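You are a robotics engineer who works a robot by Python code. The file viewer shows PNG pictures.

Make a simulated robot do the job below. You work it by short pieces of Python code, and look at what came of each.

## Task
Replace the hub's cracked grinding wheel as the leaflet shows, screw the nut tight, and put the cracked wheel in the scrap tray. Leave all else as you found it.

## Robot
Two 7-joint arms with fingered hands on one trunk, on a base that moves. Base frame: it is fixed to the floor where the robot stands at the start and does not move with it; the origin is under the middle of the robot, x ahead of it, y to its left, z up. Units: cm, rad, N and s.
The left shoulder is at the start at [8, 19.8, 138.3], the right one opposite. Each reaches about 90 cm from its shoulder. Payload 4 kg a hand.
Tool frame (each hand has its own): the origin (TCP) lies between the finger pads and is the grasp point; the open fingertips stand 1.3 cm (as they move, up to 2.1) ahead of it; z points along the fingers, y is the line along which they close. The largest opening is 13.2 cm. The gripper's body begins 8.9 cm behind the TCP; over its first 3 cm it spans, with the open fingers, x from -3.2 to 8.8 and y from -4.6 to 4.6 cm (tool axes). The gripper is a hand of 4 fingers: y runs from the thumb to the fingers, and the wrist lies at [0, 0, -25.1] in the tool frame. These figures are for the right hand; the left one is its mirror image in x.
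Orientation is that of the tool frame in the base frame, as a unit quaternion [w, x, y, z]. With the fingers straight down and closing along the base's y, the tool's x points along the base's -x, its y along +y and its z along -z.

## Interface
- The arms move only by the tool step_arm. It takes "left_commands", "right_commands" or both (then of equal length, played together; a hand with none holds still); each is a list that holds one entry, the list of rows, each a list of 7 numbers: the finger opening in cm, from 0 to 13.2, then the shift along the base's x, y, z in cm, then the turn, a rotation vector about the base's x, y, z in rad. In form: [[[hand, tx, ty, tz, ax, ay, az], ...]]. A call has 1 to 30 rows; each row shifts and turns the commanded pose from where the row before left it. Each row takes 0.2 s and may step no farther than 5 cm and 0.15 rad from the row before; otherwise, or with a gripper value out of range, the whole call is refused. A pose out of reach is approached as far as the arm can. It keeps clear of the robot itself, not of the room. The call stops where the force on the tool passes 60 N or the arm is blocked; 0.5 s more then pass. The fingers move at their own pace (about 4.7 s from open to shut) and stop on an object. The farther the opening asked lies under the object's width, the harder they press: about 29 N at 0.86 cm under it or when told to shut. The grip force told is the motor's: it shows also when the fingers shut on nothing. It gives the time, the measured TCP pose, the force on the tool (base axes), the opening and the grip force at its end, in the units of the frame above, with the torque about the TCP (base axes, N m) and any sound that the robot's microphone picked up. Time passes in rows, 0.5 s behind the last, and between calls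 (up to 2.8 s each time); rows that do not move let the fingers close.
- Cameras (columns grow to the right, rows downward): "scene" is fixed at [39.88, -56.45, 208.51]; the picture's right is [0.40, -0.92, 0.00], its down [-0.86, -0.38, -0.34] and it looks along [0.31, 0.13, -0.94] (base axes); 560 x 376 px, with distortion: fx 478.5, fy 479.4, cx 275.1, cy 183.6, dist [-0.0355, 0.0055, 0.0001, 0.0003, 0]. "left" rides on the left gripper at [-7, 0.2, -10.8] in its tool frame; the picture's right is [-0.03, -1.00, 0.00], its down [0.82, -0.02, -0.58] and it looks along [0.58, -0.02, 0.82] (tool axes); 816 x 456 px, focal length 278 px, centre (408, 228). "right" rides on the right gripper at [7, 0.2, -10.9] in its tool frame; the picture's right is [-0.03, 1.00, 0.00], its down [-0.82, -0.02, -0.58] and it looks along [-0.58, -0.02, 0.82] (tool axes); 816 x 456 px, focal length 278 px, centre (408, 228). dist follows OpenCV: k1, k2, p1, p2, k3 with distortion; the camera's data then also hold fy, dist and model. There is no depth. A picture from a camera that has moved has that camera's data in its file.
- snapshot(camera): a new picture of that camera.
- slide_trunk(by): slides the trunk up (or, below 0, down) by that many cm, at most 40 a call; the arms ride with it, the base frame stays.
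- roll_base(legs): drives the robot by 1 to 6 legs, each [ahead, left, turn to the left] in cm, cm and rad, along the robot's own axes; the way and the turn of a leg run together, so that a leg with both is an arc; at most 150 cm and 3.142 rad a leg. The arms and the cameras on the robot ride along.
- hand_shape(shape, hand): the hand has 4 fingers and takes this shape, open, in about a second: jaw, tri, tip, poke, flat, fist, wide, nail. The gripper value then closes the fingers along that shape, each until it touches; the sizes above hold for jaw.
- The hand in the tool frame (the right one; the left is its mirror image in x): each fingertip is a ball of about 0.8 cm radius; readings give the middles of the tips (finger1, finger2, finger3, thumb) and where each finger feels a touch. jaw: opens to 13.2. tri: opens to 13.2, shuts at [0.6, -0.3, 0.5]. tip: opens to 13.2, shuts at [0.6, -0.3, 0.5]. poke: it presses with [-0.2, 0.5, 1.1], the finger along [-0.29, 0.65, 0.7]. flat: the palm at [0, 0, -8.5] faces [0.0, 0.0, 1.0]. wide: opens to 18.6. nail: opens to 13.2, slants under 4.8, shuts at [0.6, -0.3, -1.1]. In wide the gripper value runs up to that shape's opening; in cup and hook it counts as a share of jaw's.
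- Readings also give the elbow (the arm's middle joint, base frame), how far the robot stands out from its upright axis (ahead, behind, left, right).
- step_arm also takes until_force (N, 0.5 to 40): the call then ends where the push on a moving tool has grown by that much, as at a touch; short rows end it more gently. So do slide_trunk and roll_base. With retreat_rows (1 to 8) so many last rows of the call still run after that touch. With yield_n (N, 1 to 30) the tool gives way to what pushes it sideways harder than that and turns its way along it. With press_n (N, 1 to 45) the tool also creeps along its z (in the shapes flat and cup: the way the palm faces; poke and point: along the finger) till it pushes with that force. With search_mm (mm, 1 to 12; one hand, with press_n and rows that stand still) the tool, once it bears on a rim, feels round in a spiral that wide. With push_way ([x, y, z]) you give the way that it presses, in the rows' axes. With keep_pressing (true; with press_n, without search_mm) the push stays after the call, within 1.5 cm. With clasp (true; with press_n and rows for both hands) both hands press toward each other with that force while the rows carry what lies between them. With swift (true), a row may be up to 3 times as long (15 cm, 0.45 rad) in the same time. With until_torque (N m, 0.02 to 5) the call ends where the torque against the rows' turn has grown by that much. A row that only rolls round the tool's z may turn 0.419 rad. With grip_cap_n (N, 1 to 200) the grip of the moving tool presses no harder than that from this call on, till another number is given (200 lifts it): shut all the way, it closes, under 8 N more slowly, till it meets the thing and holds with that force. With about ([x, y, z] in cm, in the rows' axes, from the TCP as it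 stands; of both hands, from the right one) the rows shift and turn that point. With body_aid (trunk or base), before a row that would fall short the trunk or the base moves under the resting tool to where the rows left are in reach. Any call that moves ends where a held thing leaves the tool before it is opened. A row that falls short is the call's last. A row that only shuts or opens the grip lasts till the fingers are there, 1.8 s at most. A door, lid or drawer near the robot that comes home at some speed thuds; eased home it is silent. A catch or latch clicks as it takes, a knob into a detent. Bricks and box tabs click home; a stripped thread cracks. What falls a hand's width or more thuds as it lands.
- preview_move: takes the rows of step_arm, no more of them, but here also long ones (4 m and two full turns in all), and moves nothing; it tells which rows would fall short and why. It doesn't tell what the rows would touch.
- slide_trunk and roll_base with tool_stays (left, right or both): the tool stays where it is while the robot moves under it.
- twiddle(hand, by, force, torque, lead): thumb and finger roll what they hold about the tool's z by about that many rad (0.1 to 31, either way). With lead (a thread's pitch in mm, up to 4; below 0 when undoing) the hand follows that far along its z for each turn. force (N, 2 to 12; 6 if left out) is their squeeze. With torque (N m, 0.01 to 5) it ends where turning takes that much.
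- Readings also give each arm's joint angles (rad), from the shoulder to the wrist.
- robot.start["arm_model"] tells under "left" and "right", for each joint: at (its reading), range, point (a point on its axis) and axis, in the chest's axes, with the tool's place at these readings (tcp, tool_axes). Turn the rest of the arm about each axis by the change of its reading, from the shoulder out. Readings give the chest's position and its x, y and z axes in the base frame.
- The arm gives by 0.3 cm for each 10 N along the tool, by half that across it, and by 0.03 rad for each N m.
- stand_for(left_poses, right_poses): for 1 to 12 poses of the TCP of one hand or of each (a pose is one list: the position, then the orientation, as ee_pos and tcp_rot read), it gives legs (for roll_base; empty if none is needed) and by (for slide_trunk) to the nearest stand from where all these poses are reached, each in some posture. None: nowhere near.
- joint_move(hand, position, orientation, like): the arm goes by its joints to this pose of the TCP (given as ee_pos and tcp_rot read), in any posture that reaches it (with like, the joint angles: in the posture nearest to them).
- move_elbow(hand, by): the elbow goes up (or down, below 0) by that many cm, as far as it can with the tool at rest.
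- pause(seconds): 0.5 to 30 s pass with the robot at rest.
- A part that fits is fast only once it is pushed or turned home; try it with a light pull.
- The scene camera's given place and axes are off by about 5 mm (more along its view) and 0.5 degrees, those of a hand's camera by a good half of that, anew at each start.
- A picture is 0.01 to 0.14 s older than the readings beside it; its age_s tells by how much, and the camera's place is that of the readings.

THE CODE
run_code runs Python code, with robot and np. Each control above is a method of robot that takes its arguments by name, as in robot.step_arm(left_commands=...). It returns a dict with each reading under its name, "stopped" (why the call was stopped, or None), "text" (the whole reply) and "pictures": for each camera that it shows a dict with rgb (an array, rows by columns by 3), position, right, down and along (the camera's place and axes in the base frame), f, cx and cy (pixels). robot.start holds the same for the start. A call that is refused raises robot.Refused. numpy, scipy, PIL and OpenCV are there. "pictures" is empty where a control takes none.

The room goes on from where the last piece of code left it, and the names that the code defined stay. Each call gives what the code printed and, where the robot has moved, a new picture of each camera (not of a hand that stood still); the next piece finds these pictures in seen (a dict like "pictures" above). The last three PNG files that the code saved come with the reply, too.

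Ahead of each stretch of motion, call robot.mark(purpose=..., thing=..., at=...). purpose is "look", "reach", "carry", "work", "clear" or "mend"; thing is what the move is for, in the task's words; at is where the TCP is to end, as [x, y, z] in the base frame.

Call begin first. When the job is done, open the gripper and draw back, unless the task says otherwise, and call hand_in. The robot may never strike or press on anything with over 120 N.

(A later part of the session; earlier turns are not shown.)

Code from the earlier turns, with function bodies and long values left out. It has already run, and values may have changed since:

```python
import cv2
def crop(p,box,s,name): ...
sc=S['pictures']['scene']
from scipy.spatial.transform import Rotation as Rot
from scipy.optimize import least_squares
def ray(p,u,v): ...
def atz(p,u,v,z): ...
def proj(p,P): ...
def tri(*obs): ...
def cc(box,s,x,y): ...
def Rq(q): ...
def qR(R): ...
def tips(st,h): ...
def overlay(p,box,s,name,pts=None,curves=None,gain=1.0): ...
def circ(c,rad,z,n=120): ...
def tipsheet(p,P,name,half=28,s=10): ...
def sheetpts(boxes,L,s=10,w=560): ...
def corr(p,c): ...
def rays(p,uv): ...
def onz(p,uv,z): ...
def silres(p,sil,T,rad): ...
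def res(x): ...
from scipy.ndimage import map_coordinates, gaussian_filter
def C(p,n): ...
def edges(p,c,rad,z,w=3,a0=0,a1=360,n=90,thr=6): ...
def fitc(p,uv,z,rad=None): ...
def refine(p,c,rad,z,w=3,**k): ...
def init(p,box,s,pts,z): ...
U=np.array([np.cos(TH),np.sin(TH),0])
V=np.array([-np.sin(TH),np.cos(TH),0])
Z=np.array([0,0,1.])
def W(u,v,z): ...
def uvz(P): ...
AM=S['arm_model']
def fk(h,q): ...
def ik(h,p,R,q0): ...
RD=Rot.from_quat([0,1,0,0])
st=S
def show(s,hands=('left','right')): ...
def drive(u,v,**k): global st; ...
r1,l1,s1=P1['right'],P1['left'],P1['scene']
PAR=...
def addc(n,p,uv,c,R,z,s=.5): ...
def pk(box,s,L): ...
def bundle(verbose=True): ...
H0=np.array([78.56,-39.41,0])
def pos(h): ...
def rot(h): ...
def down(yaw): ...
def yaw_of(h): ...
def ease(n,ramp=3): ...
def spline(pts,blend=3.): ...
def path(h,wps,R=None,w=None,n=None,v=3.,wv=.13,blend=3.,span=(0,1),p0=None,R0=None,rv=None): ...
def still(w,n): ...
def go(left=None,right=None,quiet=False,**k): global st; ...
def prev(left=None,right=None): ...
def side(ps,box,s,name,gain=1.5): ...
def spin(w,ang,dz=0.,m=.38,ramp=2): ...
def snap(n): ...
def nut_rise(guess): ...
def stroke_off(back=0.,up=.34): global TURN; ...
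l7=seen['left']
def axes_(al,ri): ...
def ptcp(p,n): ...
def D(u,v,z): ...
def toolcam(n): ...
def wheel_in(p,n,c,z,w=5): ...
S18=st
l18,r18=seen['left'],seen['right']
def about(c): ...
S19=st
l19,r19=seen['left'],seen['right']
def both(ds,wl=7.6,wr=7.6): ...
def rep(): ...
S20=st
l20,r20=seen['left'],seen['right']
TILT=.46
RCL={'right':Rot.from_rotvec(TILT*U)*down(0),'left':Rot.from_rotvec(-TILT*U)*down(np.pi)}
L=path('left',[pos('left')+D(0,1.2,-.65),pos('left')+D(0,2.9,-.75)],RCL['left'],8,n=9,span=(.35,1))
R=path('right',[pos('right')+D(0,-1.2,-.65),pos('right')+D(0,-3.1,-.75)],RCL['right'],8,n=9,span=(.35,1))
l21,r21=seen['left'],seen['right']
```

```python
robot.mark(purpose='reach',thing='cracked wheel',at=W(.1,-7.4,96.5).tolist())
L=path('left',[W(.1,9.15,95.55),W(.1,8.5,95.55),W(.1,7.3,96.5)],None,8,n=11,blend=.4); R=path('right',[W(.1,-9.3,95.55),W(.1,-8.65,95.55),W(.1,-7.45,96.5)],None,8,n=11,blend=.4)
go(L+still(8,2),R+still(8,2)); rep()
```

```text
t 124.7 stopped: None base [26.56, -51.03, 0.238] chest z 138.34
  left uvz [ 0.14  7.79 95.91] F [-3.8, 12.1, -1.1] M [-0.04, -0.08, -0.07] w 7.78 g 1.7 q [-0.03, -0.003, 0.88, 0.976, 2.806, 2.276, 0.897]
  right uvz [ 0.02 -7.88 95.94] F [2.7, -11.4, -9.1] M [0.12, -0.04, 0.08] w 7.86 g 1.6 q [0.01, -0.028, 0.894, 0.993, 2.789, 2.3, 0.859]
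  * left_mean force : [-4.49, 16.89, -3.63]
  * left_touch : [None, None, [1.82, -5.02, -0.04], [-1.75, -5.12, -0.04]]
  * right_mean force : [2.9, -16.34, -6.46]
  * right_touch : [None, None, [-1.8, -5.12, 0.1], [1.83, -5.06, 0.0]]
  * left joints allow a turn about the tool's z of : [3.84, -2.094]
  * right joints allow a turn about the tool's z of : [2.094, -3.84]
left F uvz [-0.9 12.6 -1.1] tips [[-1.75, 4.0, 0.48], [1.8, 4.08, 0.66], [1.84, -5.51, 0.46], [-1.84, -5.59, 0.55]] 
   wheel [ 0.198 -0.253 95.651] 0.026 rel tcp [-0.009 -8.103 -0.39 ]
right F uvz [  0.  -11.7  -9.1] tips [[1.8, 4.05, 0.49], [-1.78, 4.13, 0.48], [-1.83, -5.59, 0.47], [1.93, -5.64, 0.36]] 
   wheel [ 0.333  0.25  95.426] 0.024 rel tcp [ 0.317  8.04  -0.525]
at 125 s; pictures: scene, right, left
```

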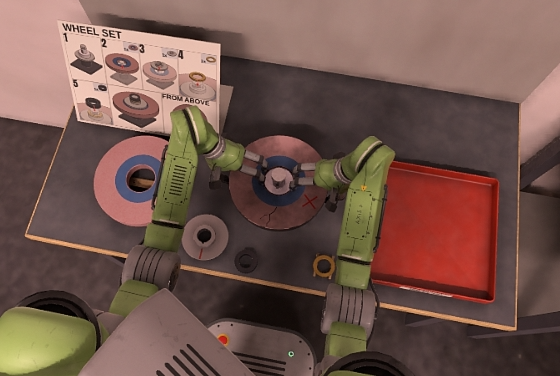

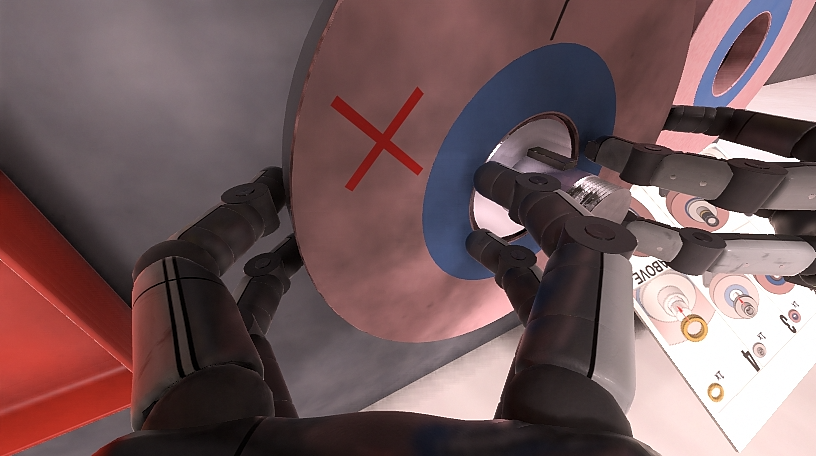

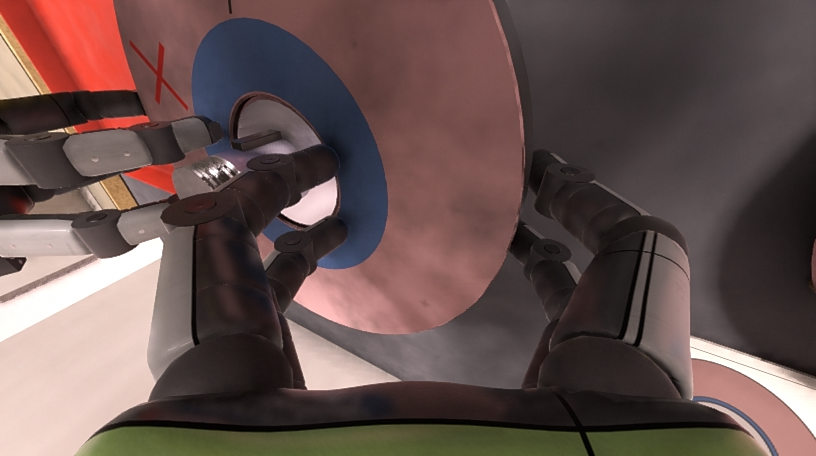

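```python
def bluemask_edges(p):
    im=p['rgb'].astype(float); g=gaussian_filter(im,(.7,.7,0)); s=g.sum(2)+1
    m=(g[...,2]-g[...,0])/s
    blue=(m>.07).astype(np.uint8); n,lab,stt,_=cv2.connectedComponentsWithStats(blue)
    return m
def wheel_pose(p,n,c,w=6,tilt=True):
    # blotter outline (blue against pink only) and the top face's rim
    q=C(p,n); g=gaussian_filter(p['rgb'].astype(float),(.7,.7,0)); m=(g[...,2]-g[...,0])/(g.sum(2)+1)
    x=np.r_[c,0,0]
    def ring(x,rad,a): return x[:3]+Rot.from_rotvec(x[3]*U+x[4]*V).apply(np.c_[rad*np.cos(a),rad*np.sin(a),0*a])
    a=np.radians(np.arange(0,360,3.))
    for ww in (w*2,w,2.5):
        obs=[]
        for rad in ((6.81,) if ww>3 else (6.81,4.0)):
            uv=proj(q,ring(x,rad,a)); t=proj(q,ring(x,rad,a+.01))-uv; t/=np.linalg.norm(t,axis=1,keepdims=True); nn=np.c_[t[:,1],-t[:,0]]
            o=proj(q,ring(x,rad+(.1 if rad>5 else -.1),a))-uv; nn*=np.sign((o*nn).sum(1))[:,None]
            s=np.arange(-ww,ww+.01,.25)
            for u,k in zip(uv,nn):
                if rad<5 or not(ww+4<u[0]<811-ww and ww+4<u[1]<451-ww): continue
                f=lambda im,ss:map_coordinates(im,[u[1]+ss*k[1],u[0]+ss*k[0]],order=1)
                ok=(f(m,s-3)>.08)&(f(m,s+3)<-.05); gr=(f(g[...,0],s+.6)-f(g[...,0],s-.6)); i=(gr*ok).argmax()
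                if ok[i] and 1<i<len(s)-2 and gr[i]>5:
                    j=abs(s-s[i])<1.1; wt=np.clip(gr[j]-.6*gr[i],0,None); obs.append((*(u+k*(s[j]@wt/wt.sum())),rad))
        obs=np.array(obs); o,d=rays(q,obs[:,:2])
        def res(x):
            nrm=Rot.from_rotvec(x[3]*U+x[4]*V).apply(Z); P=o+d*(((x[:3]-o)@nrm)/(d@nrm))[:,None]
            return np.r_[np.linalg.norm(P-x[:3],axis=1)-obs[:,2],x[3:]*(.05 if tilt and ww<3 else 100)]
        f=least_squares(res,x,loss='soft_l1',f_scale=.02); x=f.x
    return x,len(obs),float(np.median(abs(f.fun)))
def rep(dz=.1):
    out={}
    for h in ('left','right'):
        F=np.array(st[h+'_wrist_force']); p=snap(h); t,Rp=ptcp(p,h); c0=(pos('left')+pos('right'))/2+[0,0,dz]
        x,n,e=wheel_pose(p,h,c0); out[h]=(p,x)
        print(h,'F uvz',np.array([F@U,F@V,F[2]]).round(1),'tips',st[h+'_fingertips'],'\n   wheel',uvz(x[:3]),'tilt',x[3:],n,round(e,3),'rel tcp',uvz(x[:3])-uvz(t))
    return out
o=rep()
for h,p in (('left',l21),('right',r21),('left',l18),('right',r18)):
    x,n,e=wheel_pose(p,h,W(0,0,96.1)); print(h,uvz(x[:3]),x[3:],n,e)
```

```text
left F uvz [-0.9 12.6 -1.1] tips [[-1.75, 4.0, 0.48], [1.8, 4.08, 0.66], [1.84, -5.51, 0.46], [-1.84, -5.59, 0.55]] 
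   wheel [ 0.166 -0.108 96.153] tilt [0.004 0.002] 85 0.004 rel tcp [-0.04  -7.958  0.112]
right F uvz [  0.  -11.7  -9.1] tips [[1.8, 4.05, 0.49], [-1.78, 4.13, 0.48], [-1.83, -5.59, 0.47], [1.93, -5.64, 0.36]] 
   wheel [ 0.121  0.094 96.034] tilt [-0.001  0.002] 86 0.005 rel tcp [0.105 7.884 0.084]
left [ 0.168 -0.185 96.097] [0.002 0.002] 91 0.0051040541948053075
right [-0.    -0.072 96.078] [0.002 0.002] 89 0.005680627462229637
left [ 0.052 -0.088 96.056] [0.003 0.001] 82 0.0048456084849459735
right [ 0.112  0.014 96.088] [0.001 0.   ] 82 0.005571907284970479
at 125 s; pictures: none, as the robot has not moved
```

```python
robot.mark(purpose='carry',thing='cracked wheel',at=(pos('right')+[0,0,1.3]).tolist())
L,R=both([[0,0,0]]*2+[[0,0,d] for d in (.1,.15,.2,.2,.2,.2,.2,.15,.1)],8,8)
L[0][3]+=.1;L[1][3]+=.1
go(L,R,clasp=True,press_n=22,about=about(W(0,0,94.8)))
o=rep()
```

```text
t 127.4 stopped: None base [26.56, -51.03, 0.238] chest z 138.33
  left uvz [ 0.25  7.26 97.43] F [-4.7, 17.2, -12.9] M [-0.19, -0.08, -0.03] w 8.19 g 4.9 q [-0.042, -0.007, 0.911, 0.984, 2.779, 2.321, 0.895]
  right uvz [ 0.03 -7.31 97.31] F [4.0, -17.5, -12.0] M [0.18, 0.0, 0.09] w 8.3 g 9.1 q [-0.003, -0.028, 0.92, 0.998, 2.763, 2.34, 0.859]
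  * left_touch : [None, None, [1.81, -5.6, 0.01], [-1.82, -5.69, -0.07]]
  * right_touch : [None, None, [-1.73, -5.56, 0.0], [1.78, -5.57, 0.01]]
  * left joints allow a turn about the tool's z of : [3.84, -2.094]
  * right joints allow a turn about the tool's z of : [2.094, -3.84]
left F uvz [ -0.7  17.8 -12.9] tips [[-1.78, 4.33, 0.42], [1.75, 4.23, 0.53], [1.75, -6.04, 0.45], [-1.84, -6.23, 0.24]] 
   wheel [ 0.064 -0.048 97.388] tilt [ 0.007 -0.002] 88 0.004 rel tcp [-0.033 -7.407 -0.156]
right F uvz [ -0.1 -18.  -12. ] tips [[1.81, 4.38, 0.46], [-1.85, 4.35, 0.56], [-1.77, -6.04, 0.46], [1.88, -6.26, 0.4]] 
   wheel [ 0.23   0.047 97.234] tilt [ 0.006 -0.002] 88 0.005 rel tcp [ 0.035  7.338 -0.052]
at 127 s; pictures: scene, right, left
```

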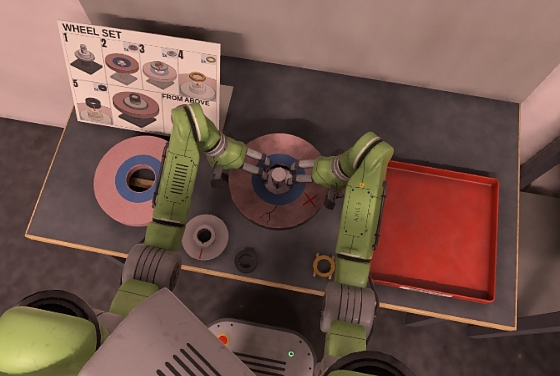

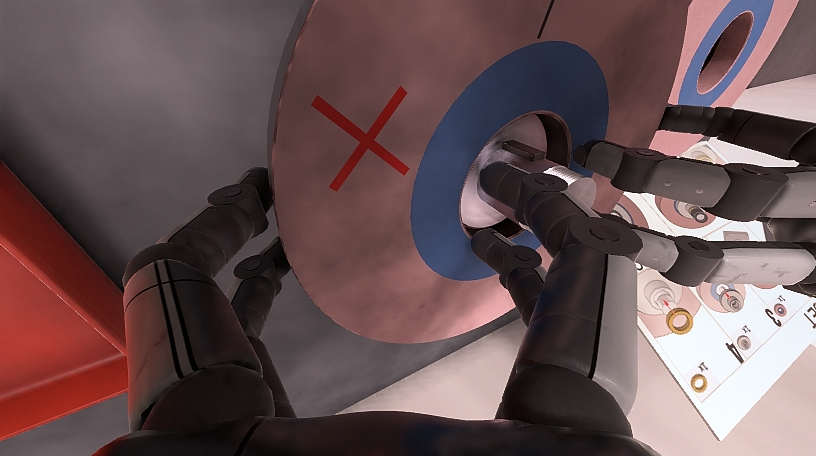

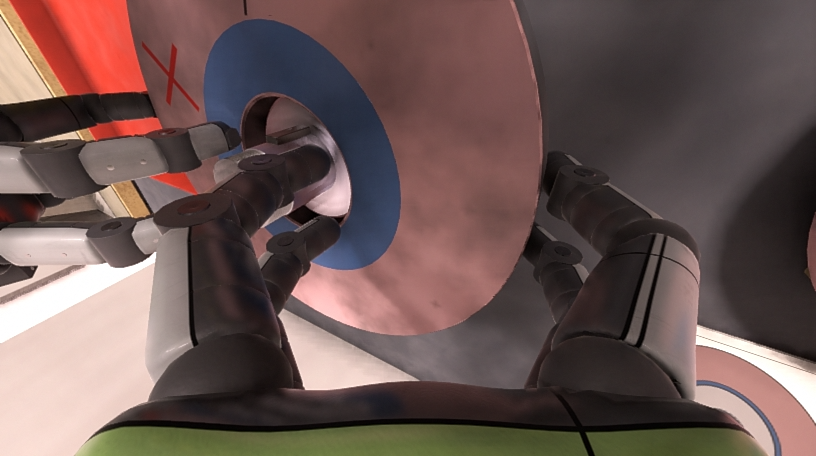

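```python
S22=st; o22=o
def mid(): return (pos('left')+pos('right'))/2+[0,0,-1.3]
L,R=both([[0,0,d] for d in (.2,.3,.4,.4,.5,.6,.8,1,1,1,1,.8,.5,.2)],8,8)
prev(L,R)
robot.mark(purpose='carry',thing='cracked wheel',at=(pos('right')+[0,0,8.7]).tolist())
go(L,R,clasp=True,press_n=22,about=about(mid()))
o=rep()
```

```text
every row is in reach
left fingertips at the last pose, as now bent (base frame): [[76.3, -37.2, 108.4], [79.8, -36.4, 108.4], [77.8, -27.3, 103.7], [74.1, -28.0, 103.8]]
right fingertips at the last pose, as now bent (base frame): [[77.5, -42.5, 108.2], [81.0, -41.8, 108.1], [83.1, -50.7, 103.5], [79.5, -51.6, 103.5]]
t 130.7 stopped: None base [26.56, -51.03, 0.238] chest z 138.33
  left uvz [  0.28   7.29 106.24] F [-4.8, 21.6, -11.4] M [-0.02, 0.02, -0.1] w 7.39 g 3.1 q [-0.042, 0.003, 1.136, 0.92, 2.574, 2.627, 0.75]
  right uvz [  0.2   -7.58 106.1 ] F [4.0, -20.9, -12.3] M [0.15, 0.02, 0.11] w 8.31 g 6.1 q [-0.002, -0.023, 1.152, 0.927, 2.555, 2.644, 0.709]
  * left_touch : [None, None, [1.78, -5.07, -0.02], [-1.83, -5.26, -0.01]]
  * right_touch : [None, None, [-1.83, -5.83, -0.07], [1.78, -5.9, -0.13]]
  * left joints allow a turn about the tool's z of : [3.84, -2.269]
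  * right joints allow a turn about the tool's z of : [2.443, -3.84]
left F uvz [  0.3  22.1 -11.4] tips [[-1.89, 3.43, 0.58], [1.81, 3.39, 0.56], [1.74, -5.46, 0.47], [-1.92, -5.68, 0.38]] 
   wheel [  0.259  -0.46  106.212] tilt [ 0.025 -0.009] 90 0.005 rel tcp [ 0.002 -7.931 -0.119]
right F uvz [ -0.9 -21.3 -12.3] tips [[1.76, 4.19, 0.65], [-1.84, 4.22, 0.68], [-1.95, -6.28, 0.38], [1.95, -6.4, 0.28]] 
   wheel [  0.373  -0.367 106.173] tilt [ 0.02  -0.011] 93 0.005 rel tcp [0.046 7.077 0.096]
at 131 s; pictures: scene, right, left
```

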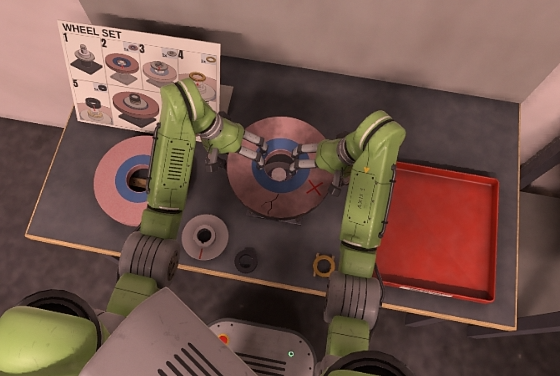

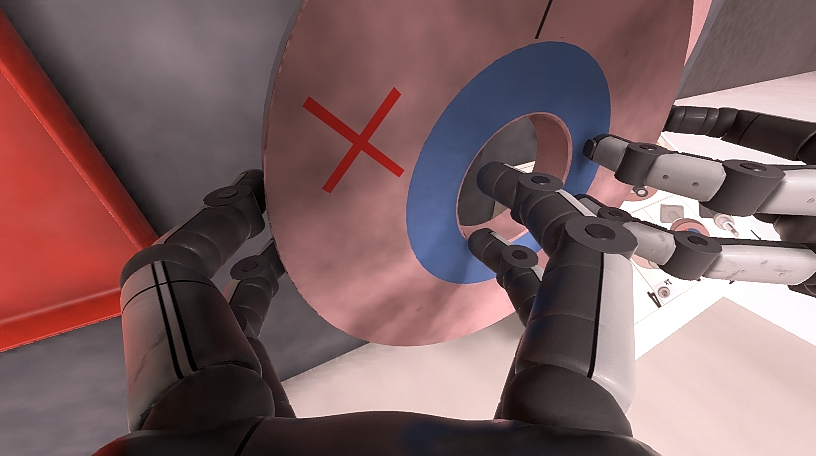

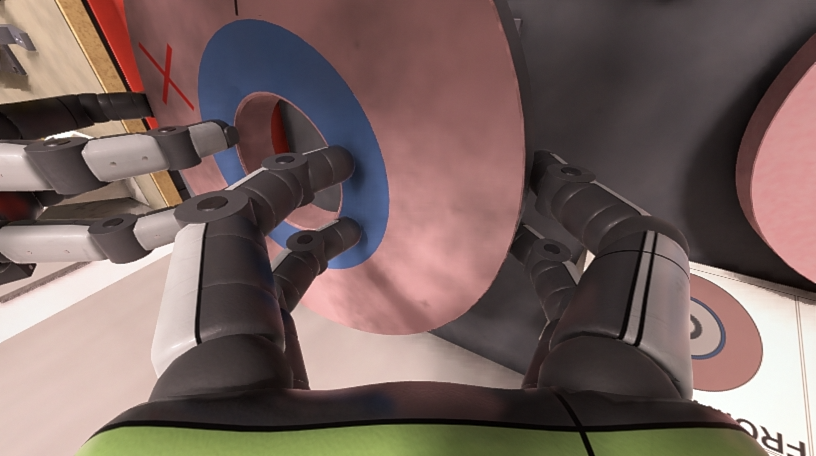

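```python
S23=st; o23=o
feet=uvz(onz(C(l1,'left'),[(478,298),(310,304),(775,299)],0)); print(feet)
b=uvz([*st['robot x, y, heading'][:2],0]); print(b)
if feet[:,0].max()<-95:
    robot.mark(purpose='carry',thing='cracked wheel',at=(pos('right')+D(-2.8,-40.65,0)).tolist())
    drive(b[0]-2.8,b[1]-40.65); show(st); o=rep()
```

```text
[[-129.421  -51.902   -0.   ]
 [-137.827   53.215    0.   ]
 [-125.457 -239.577    0.   ]]
[-53.28    0.541   0.   ]
t 134.0 stopped: None base [32.79, -91.68, 0.232] chest z 138.31
  left uvz [ -2.55 -33.65 106.3 ] F [-4.5, 23.0, -9.7] M [-0.22, -0.01, -0.13] w 7.36 g 7.2 q [-0.04, 0.003, 1.136, 0.92, 2.574, 2.627, 0.749]
  right uvz [ -2.72 -48.59 106.09] F [4.9, -23.5, -13.7] M [0.1, 0.0, 0.12] w 8.16 g 1.8 q [-0.002, -0.024, 1.155, 0.927, 2.552, 2.646, 0.705]
  * left_touch : [[-1.58, 2.47, 1.23], [1.93, 2.67, 1.1], [1.77, -5.04, 0.0], [-1.72, -4.97, -0.04]]
  * right_touch : [None, None, [-1.8, -5.81, -0.1], [1.77, -5.79, -0.11]]
left F uvz [ 0.9 23.4 -9.7] tips [[-1.79, 2.6, 0.24], [1.82, 2.65, 0.28], [1.78, -5.38, 0.42], [-1.8, -5.54, 0.38]] 
   wheel [ -2.7   -41.5   106.323] tilt [ 0.025 -0.006] 89 0.005 rel tcp [-0.059 -7.954 -0.065]
right F uvz [ -0.6 -24.  -13.7] tips [[1.81, 3.99, 0.49], [-1.81, 4.05, 0.6], [-1.95, -6.28, 0.38], [1.95, -6.4, 0.28]] 
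   wheel [ -2.552 -41.573 106.227] tilt [ 0.024 -0.004] 91 0.005 rel tcp [0.089 7.126 0.167]
at 134 s; pictures: scene, right, left
```

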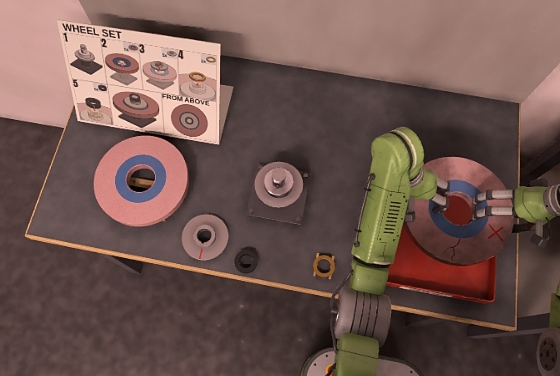

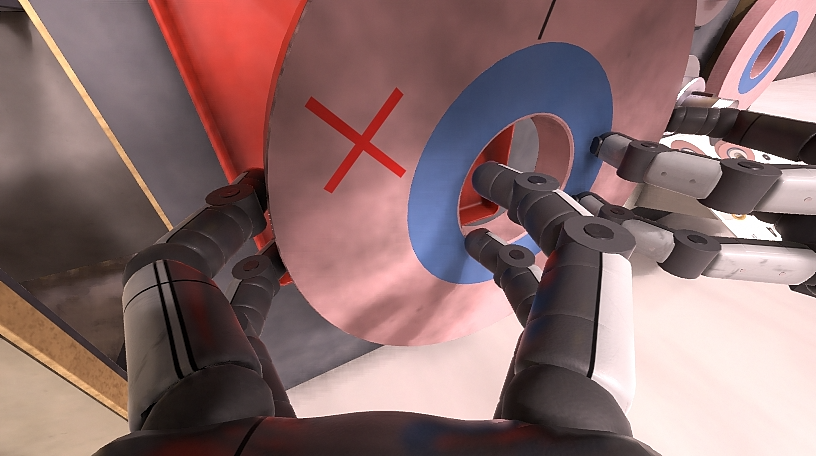

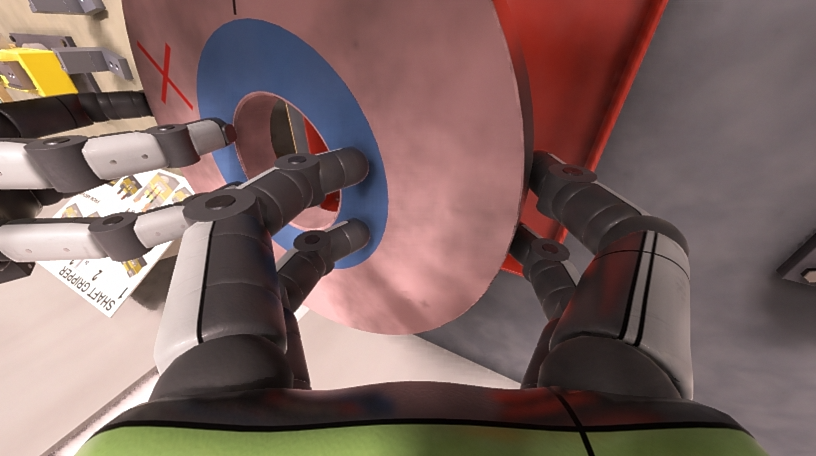

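```python
S24=st; o24=o; s24=seen['scene']
print(uvz(onz(C(o['left'][0],'left'),[(667,2),(599,163)],89)),uvz(onz(C(o['right'][0],'right'),[(149,2),(229,178)],89)))
for h in ('left','right'): print(uvz(tips(st,h))[2:])
L=path('left',[pos('left')+D(0,.45,-13.3)],None,8,n=14); R=path('right',[pos('right')+D(0,.45,-12.85)],None,8,n=14)
prev(L+[[8,0,0,-4,0,0,0]],R+[[8,0,0,-4,0,0,0]])
```

```text
[[-11.149 -24.379  89.   ]
 [ -0.542 -24.239  89.   ]] [[-11.779 -57.524  89.   ]
 [  0.155 -57.37   89.   ]]
[[ -0.763 -29.059 103.477]
 [ -4.342 -28.882 103.456]]
[[ -0.784 -54.041 102.939]
 [ -4.685 -54.177 102.967]]
every row is in reach
left fingertips at the last pose, as now bent (base frame): [[82.3, -75.8, 90.5], [85.9, -75.1, 90.5], [84.3, -68.2, 86.7], [80.8, -68.8, 86.7]]
right fingertips at the last pose, as now bent (base frame): [[83.9, -82.8, 91.2], [87.4, -81.9, 91.1], [89.5, -90.9, 86.6], [85.9, -91.9, 86.6]]
at 134 s; pictures: scene
```

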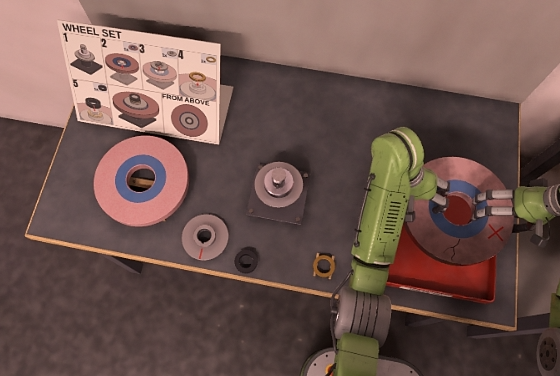

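```python
L=path('left',[pos('left')+D(0,.6,-13.3)],None,8,n=14); R=path('right',[pos('right')+D(0,.6,-12.85)],None,8,n=14)
robot.mark(purpose='carry',thing='cracked wheel',at=(pos('right')+D(0,.6,-16.8)).tolist())
go(L,R,clasp=True,press_n=22,about=about(mid()))
o=rep()
for h in ('left','right'): print(uvz(tips(st,h))[2:])
```

```text
t 137.3 stopped: None base [32.78, -91.68, 0.232] chest z 138.28
  left uvz [ -2.73 -32.96  92.78] F [-4.9, 21.4, -13.3] M [-0.15, -0.06, -0.1] w 8.38 g 7.4 q [-0.026, 0.019, 0.775, 0.993, 2.854, 2.187, 0.92]
  right uvz [ -2.82 -47.81  93.24] F [5.6, -20.7, -11.3] M [0.03, -0.01, 0.1] w 7.06 g 3.8 q [-0.014, 0.002, 0.789, 1.018, 2.836, 2.208, 0.913]
  * left_touch : [None, None, [1.83, -5.88, -0.16], [-1.82, -6.0, -0.07]]
  * right_touch : [None, None, [-1.76, -4.9, -0.03], [1.79, -4.94, -0.11]]
  * left joints allow a turn about the tool's z of : [3.84, -2.094]
  * right joints allow a turn about the tool's z of : [2.094, -3.84]
left F uvz [  0.1  22.  -13.3] tips [[-1.74, 4.32, 0.57], [1.74, 4.15, 0.49], [1.79, -6.23, 0.42], [-1.92, -6.5, 0.34]] 
   wheel [ -2.767 -39.939  93.163] tilt [-0.036 -0.018] 94 0.004 rel tcp [-0.006 -6.987  0.315]
right F uvz [  0.7 -21.4 -11.3] tips [[1.76, 2.94, 0.44], [-1.75, 2.85, 0.42], [-1.75, -5.1, 0.62], [1.92, -5.41, 0.42]] 
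   wheel [ -2.791 -39.802  93.006] tilt [-0.038 -0.017] 86 0.005 rel tcp [ 0.001  8.043 -0.207]
[[ -0.939 -27.606  89.56 ]
 [ -4.649 -27.32   89.528]]
[[ -1.078 -52.089  90.4  ]
 [ -4.749 -52.45   90.438]]
at 137 s; pictures: scene, right, left
```

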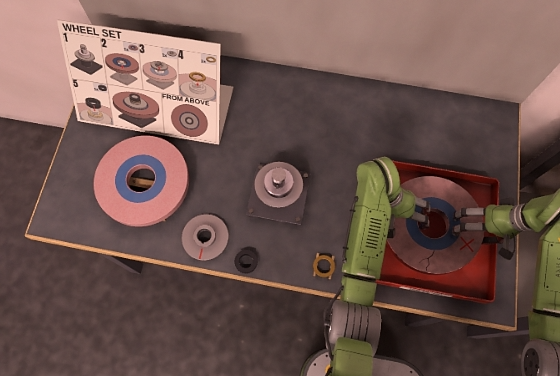

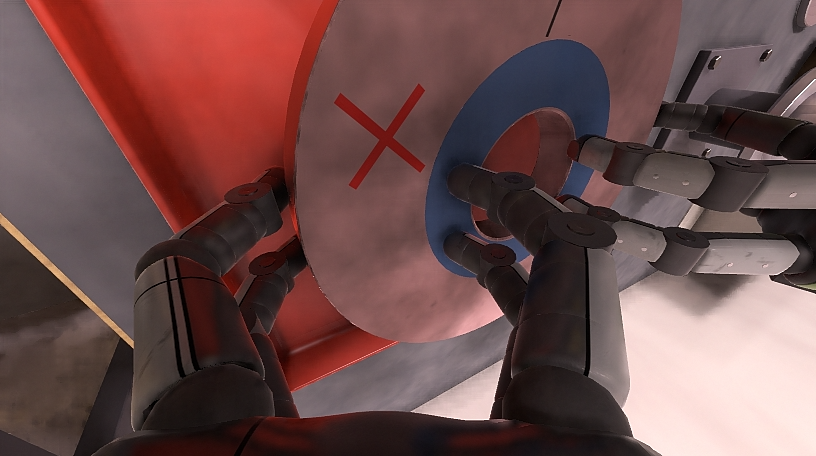

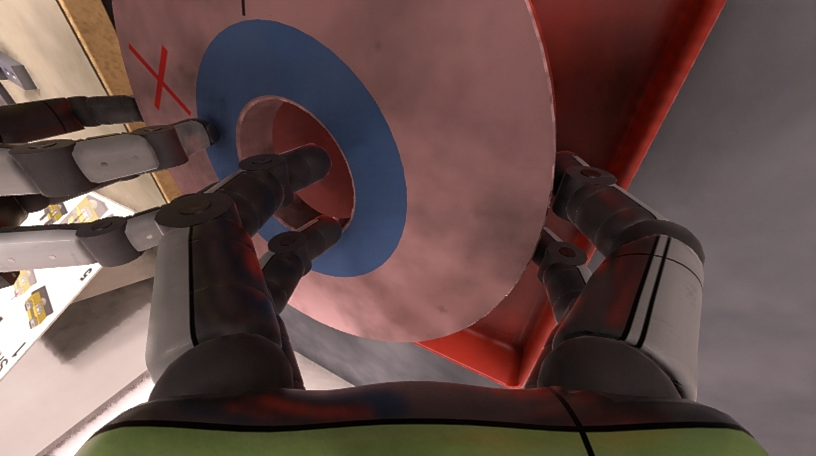

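```python
S25=st; o25=o
L=path('left',[pos('left')+D(0,-.7,-1.2),pos('left')+D(0,-.7,-3.35)],None,8.4,n=10,blend=.5); R=path('right',[pos('right')+D(0,-.7,-1.45),pos('right')+D(0,-.7,-4.0)],None,7.05,n=10,blend=.5)
go(L,R,until_force=9)
o=rep()
for h in ('left','right'): print(uvz(tips(st,h))[2:])
```

```text
t 139.0 stopped: stopped in row 6 (right hand): the held thing left the tool; the commanded pose is now the measured one base [32.78, -91.67, 0.232] chest z 138.07
  left uvz [ -2.8  -34.29  91.89] F [0.2, 0.5, -0.1] M [0.03, -0.01, -0.02] w 8.42 g 0.0 q [-0.054, 0.066, 0.672, 1.045, 2.869, 2.166, 0.953]
  right uvz [ -2.83 -47.95  91.74] F [0.5, -0.5, -1.3] M [-0.02, 0.0, 0.03] w 7.0 g 0.1 q [-0.01, 0.007, 0.778, 0.977, 2.88, 2.143, 0.925]
  * left joints allow a turn about the tool's z of : [3.84, -2.094]
  * right joints allow a turn about the tool's z of : [2.094, -3.84]
  * stopped in row 6 (right hand) : the held thing left the tool; the commanded pose is now the measured one
left F uvz [ 0.3  0.4 -0.1] tips [[-1.79, 5.0, 0.54], [1.8, 5.04, 0.52], [1.81, -4.96, 0.54], [-1.82, -4.99, 0.52]] 
   wheel [ -2.641 -40.679  91.86 ] tilt [ 0. -0.] 1 0.0 rel tcp [ 0.226 -6.463  0.015]
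right F uvz [ 0.4 -0.6 -1.3] tips [[1.78, 4.31, 0.49], [-1.86, 4.3, 0.5], [-1.77, -4.32, 0.6], [1.84, -4.29, 0.49]] 
   wheel [ -2.959 -37.931  87.894] tilt [0.    0.002] 94 0.005 rel tcp [-0.081  9.99  -3.819]
[[ -0.969 -30.15   89.126]
 [ -4.599 -30.084  89.146]]
[[ -1.045 -51.515  89.237]
 [ -4.655 -51.539  89.334]]
at 139 s; pictures: scene, right, left
```

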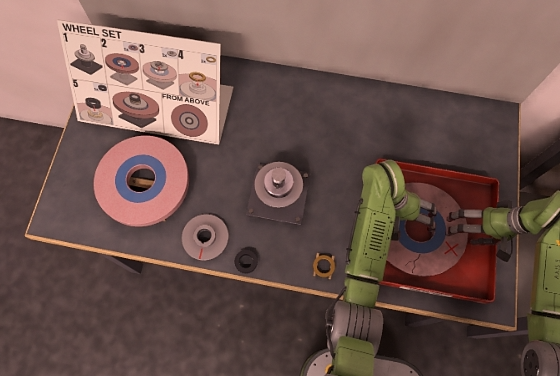

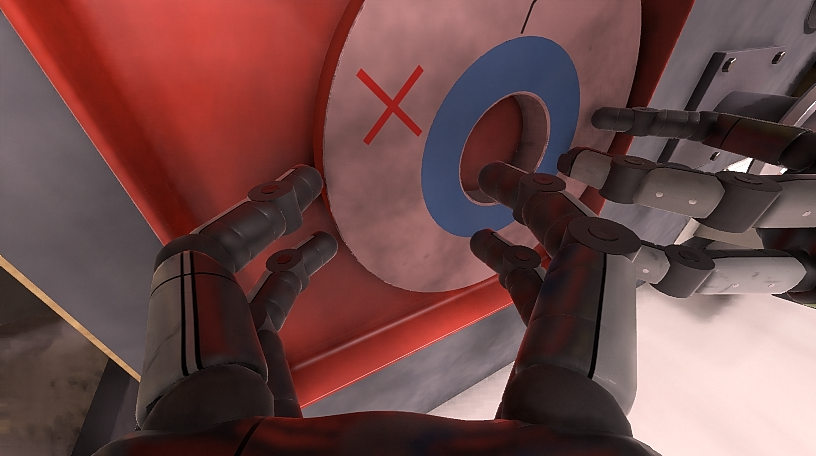

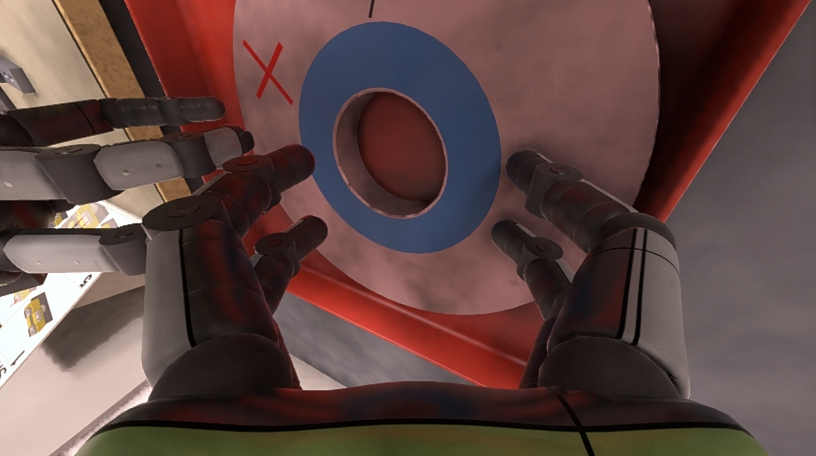

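```python
S26=st; s26=seen['scene']; print([x for x in st['text'].split('\n') if 'sound' in x or 'heard' in x])
side([sc,s26],(345,145,525,320),4,'a.png',gain=1.1)
def ik2(h,p,R,q0,m=.08):
    lo,hi=np.array(AM[h]['range']).T; lo=lo+m; hi=hi-m; q0=np.clip(q0,lo+1e-3,hi-1e-3)
    def f(q):
        a,b,_=fk(h,q); return np.r_[a-p,30*Rot.from_matrix(b@R.T).as_rotvec(),.02*(q-q0)]
    s=least_squares(f,q0,bounds=(lo,hi),max_nfev=40); return s.x,np.linalg.norm(s.fun[:6])
q0=np.array(st['right_joint angles'])
for Dd in (45,53):
  for tl in (.7,.85,1.0):
    for dz in (-42,-34,-26):
        R=(Rot.from_rotvec([tl,0,0])*RD).as_matrix(); q,e=ik2('right',np.array([Dd,-9.5,dz]),R,q0); print(Dd,tl,dz,q.round(2),round(e,2),'elbow dz',round(fk('right',q)[2][3][2]-dz,1))
```

```text
[]
45 0.7 -42 [ 0.16  0.19 -0.08  1.91  2.78  2.69  0.62] 0.0 elbow dz 9.3
45 0.7 -34 [ 0.16 -0.36  1.17  1.21  2.78  2.69  0.62] 0.0 elbow dz 9.3
45 0.7 -26 [ 0.16 -0.46  1.58  0.96  2.72  2.78  0.59] 0.64 elbow dz 6.9
45 0.85 -42 [ 0.21  0.28 -0.21  1.91  2.78  2.78  0.51] 2.57 elbow dz 9.4
45 0.85 -34 [ 0.21 -0.3   1.07  1.23  2.78  2.78  0.53] 2.51 elbow dz 8.5
45 0.85 -26 [ 0.19 -0.44  1.58  0.91  2.78  2.78  0.56] 2.65 elbow dz 7.1
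45 1.0 -42 [ 0.25 -0.05  0.51  1.4   2.78  2.78  0.39] 6.58 elbow dz 11.9
45 1.0 -34 [ 0.25 -0.36  1.34  0.89  2.78  2.78  0.39] 6.57 elbow dz 11.9
45 1.0 -26 [ 0.2  -0.41  1.58  0.83  2.78  2.78  0.52] 7.03 elbow dz 7.4
53 0.7 -42 [ 0.13  0.5  -0.21  1.67  2.78  2.62  0.64] 1.79 elbow dz 12.3
53 0.7 -34 [0.13 0.13 0.68 1.23 2.78 2.69 0.66] 0.0 elbow dz 8.5
53 0.7 -26 [0.13 0.   1.27 0.8  2.75 2.75 0.63] 0.0 elbow dz 7.8
53 0.85 -42 [ 0.19  0.52 -0.21  1.62  2.78  2.76  0.49] 4.34 elbow dz 12.6
53 0.85 -34 [0.16 0.23 0.47 1.34 2.78 2.78 0.59] 2.74 elbow dz 7.3
53 0.85 -26 [0.16 0.03 1.22 0.8  2.78 2.78 0.59] 2.74 elbow dz 7.4
53 1.0 -42 [ 0.21  0.55 -0.21  1.52  2.78  2.78  0.41] 7.28 elbow dz 13.1
53 1.0 -34 [0.19 0.16 0.74 1.05 2.78 2.78 0.5 ] 7.0 elbow dz 9.8
53 1.0 -26 [0.19 0.05 1.34 0.56 2.78 2.78 0.5 ] 7.0 elbow dz 9.8
at 139 s; pictures: a.png
```

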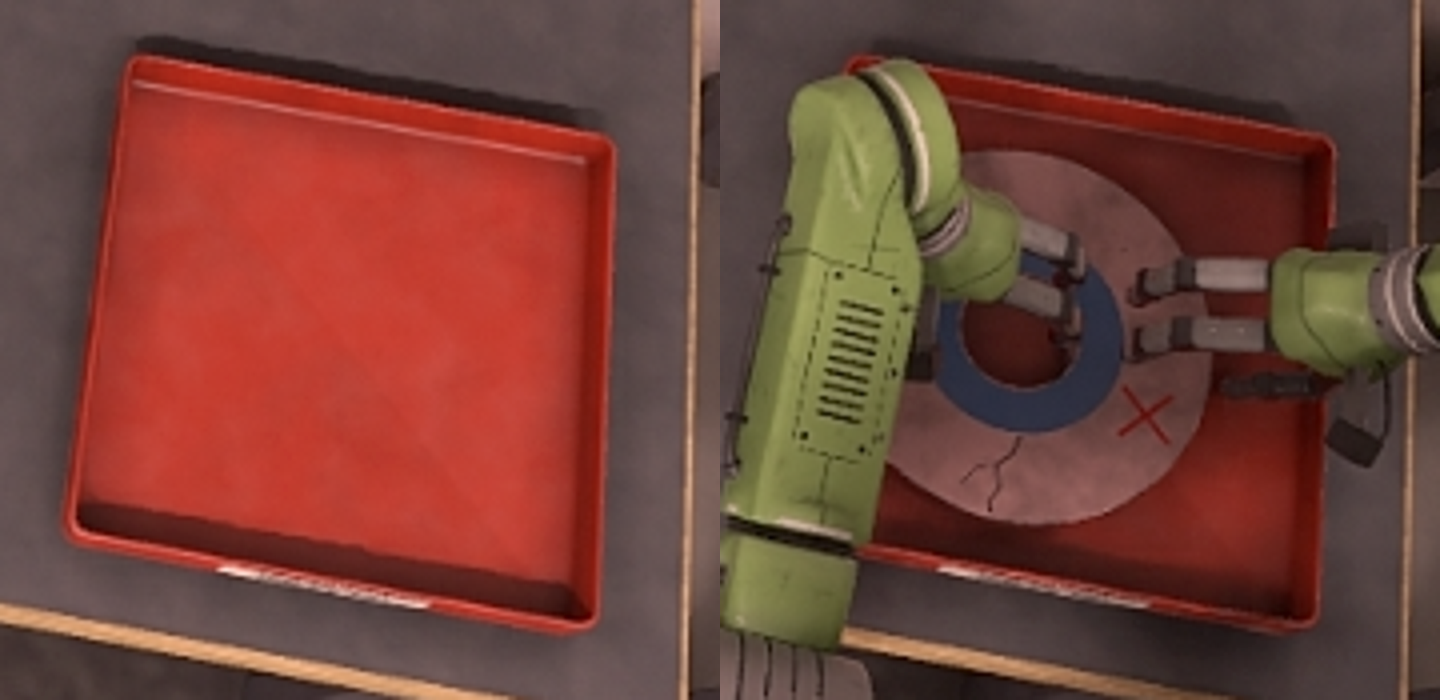

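```python
TILT=.70
RCL={'right':Rot.from_rotvec(TILT*U)*down(0),'left':Rot.from_rotvec(-TILT*U)*down(np.pi)}
NW=uvz([PAR['nx'],PAR['ny'],90.25]); b=uvz([*st['robot x, y, heading'][:2],0]); print(NW,b)
cu,cv=b[0]+52,b[1]
L=path('left',[pos('left')+D(0,0,5),W(cu,cv+11.4,106.5)],RCL['left'],[8.4]*3+[6.5]*9,n=12,span=(.25,1)); R=path('right',[pos('right')+D(0,0,5),W(cu,cv-11.4,106.5)],RCL['right'],[7]*3+[6.5]*9,n=12,span=(.25,1))
o=prev(L,R)
if o['text'].startswith('every row'):
    robot.mark(purpose='clear',thing='cracked wheel',at=W(cu,cv-11.4,106.5).tolist())
    go(L,R)
    for h in ('left','right'): print(uvz(tips(st,h))[2:],(rot(h)*RCL[h].inv()).as_rotvec())
    if not st['stopped'] and min(tips(st,h)[:,2].min() for h in ('left','right'))>102.8:
        robot.mark(purpose='reach',thing='new wheel',at=W(NW[0],NW[1]-11.4,106.5).tolist())
        drive(NW[0]-52,NW[1]); show(st)
```

```text
[-4.06  36.514 90.25 ] [-56.489 -40.447   0.   ]
every row is in reach
left fingertips at the last pose, as now bent (base frame): [[80.0, -73.1, 109.2], [83.5, -72.3, 109.2], [81.8, -64.8, 102.8], [78.2, -65.7, 102.8]]
right fingertips at the last pose, as now bent (base frame): [[83.4, -87.7, 108.8], [86.9, -86.9, 108.8], [88.4, -93.2, 103.2], [84.8, -94.1, 103.3]]
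t 141.9 stopped: None base [32.78, -91.68, 0.232] chest z 138.04
  left uvz [ -4.41 -29.11 106.33] F [-0.3, 0.0, 0.0] M [-0.03, 0.02, 0.0] w 6.45 g 0.1 q [0.166, -0.026, 1.018, 1.054, 2.731, 2.749, 0.581]
  right uvz [ -4.49 -51.74 106.39] F [0.2, -0.1, -0.1] M [0.03, 0.03, 0.01] w 6.41 g 0.0 q [0.185, -0.049, 1.073, 1.004, 2.742, 2.74, 0.564]
  * left joints allow a turn about the tool's z of : [3.665, -2.443]
  * right joints allow a turn about the tool's z of : [2.443, -3.491]
[[ -2.594 -26.406 103.317]
 [ -6.224 -26.345 103.394]] [0.005 0.001 0.005]
[[ -2.684 -54.439 103.466]
 [ -6.394 -54.543 103.372]] [0.001 0.001 0.001]
t 146.6 stopped: None base [15.39, -16.83, 0.236] chest z 138.06
  left uvz [ -4.11  47.5  106.28] F [1.1, 0.3, -0.9] M [0.02, -0.01, 0.02] w 6.45 g 0.1 q [0.168, -0.026, 1.016, 1.054, 2.738, 2.749, 0.581]
  right uvz [ -4.01  24.65 106.41] F [-0.1, 0.3, 0.2] M [-0.02, -0.01, 0.03] w 6.41 g 0.0 q [0.185, -0.049, 1.073, 1.004, 2.742, 2.738, 0.564]
at 147 s; pictures: scene, right, left
```

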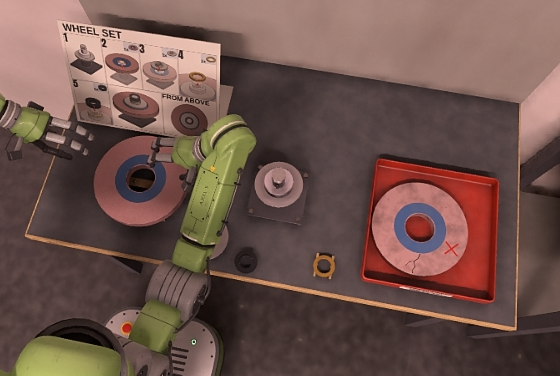

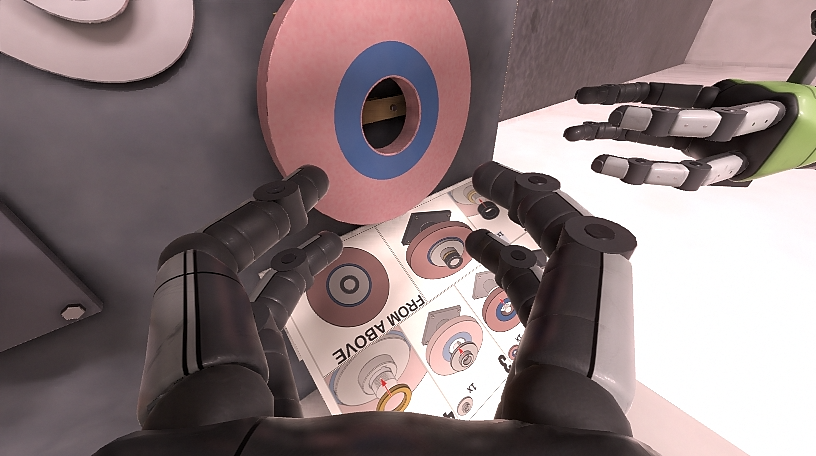

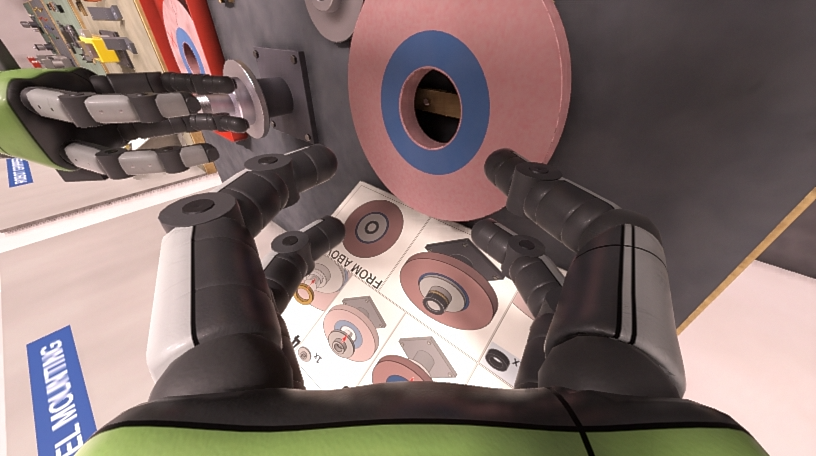

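```python
S27=st; l27,r27=seen['left'],seen['right']
for h,p in (('left',l27),('right',r27)):
    x,n,e=wheel_pose(p,h,W(*NW)); print(h,uvz(x[:3]),x[3:],n,e,'pic tcp',uvz(ptcp(p,h)[0]))
print('strip screws', uvz(onz(C(l27,'left'),[(426,103)],85.4)),uvz(onz(C(r27,'right'),[(394,108)],85.4)),uvz(tri((C(l27,'left'),426,103),(C(sc,'scene'),*cc((80,125),8,433,452)))[0]))
overlay(l7,(640,230,816,430),5,'a.png',gain=1.8); overlay(l1,(0,0,200,260),4,'b.png',gain=1.8); overlay(l27,(290,180,550,400),5,'c.png')
```

```text
left [-3.809 36.414 90.326] [0.002 0.004] 120 0.00595639151047056 pic tcp [ -3.955  47.395 106.57 ]
right [-3.892 36.601 90.212] [0.001 0.002] 120 0.006073440998636936 pic tcp [ -4.102  24.727 106.453]
strip screws [[-3.3   32.581 85.4  ]] [[-3.554 40.455 85.4  ]] [-5.272 37.336 91.835]
at 147 s; pictures: a.png, b.png, c.png
```

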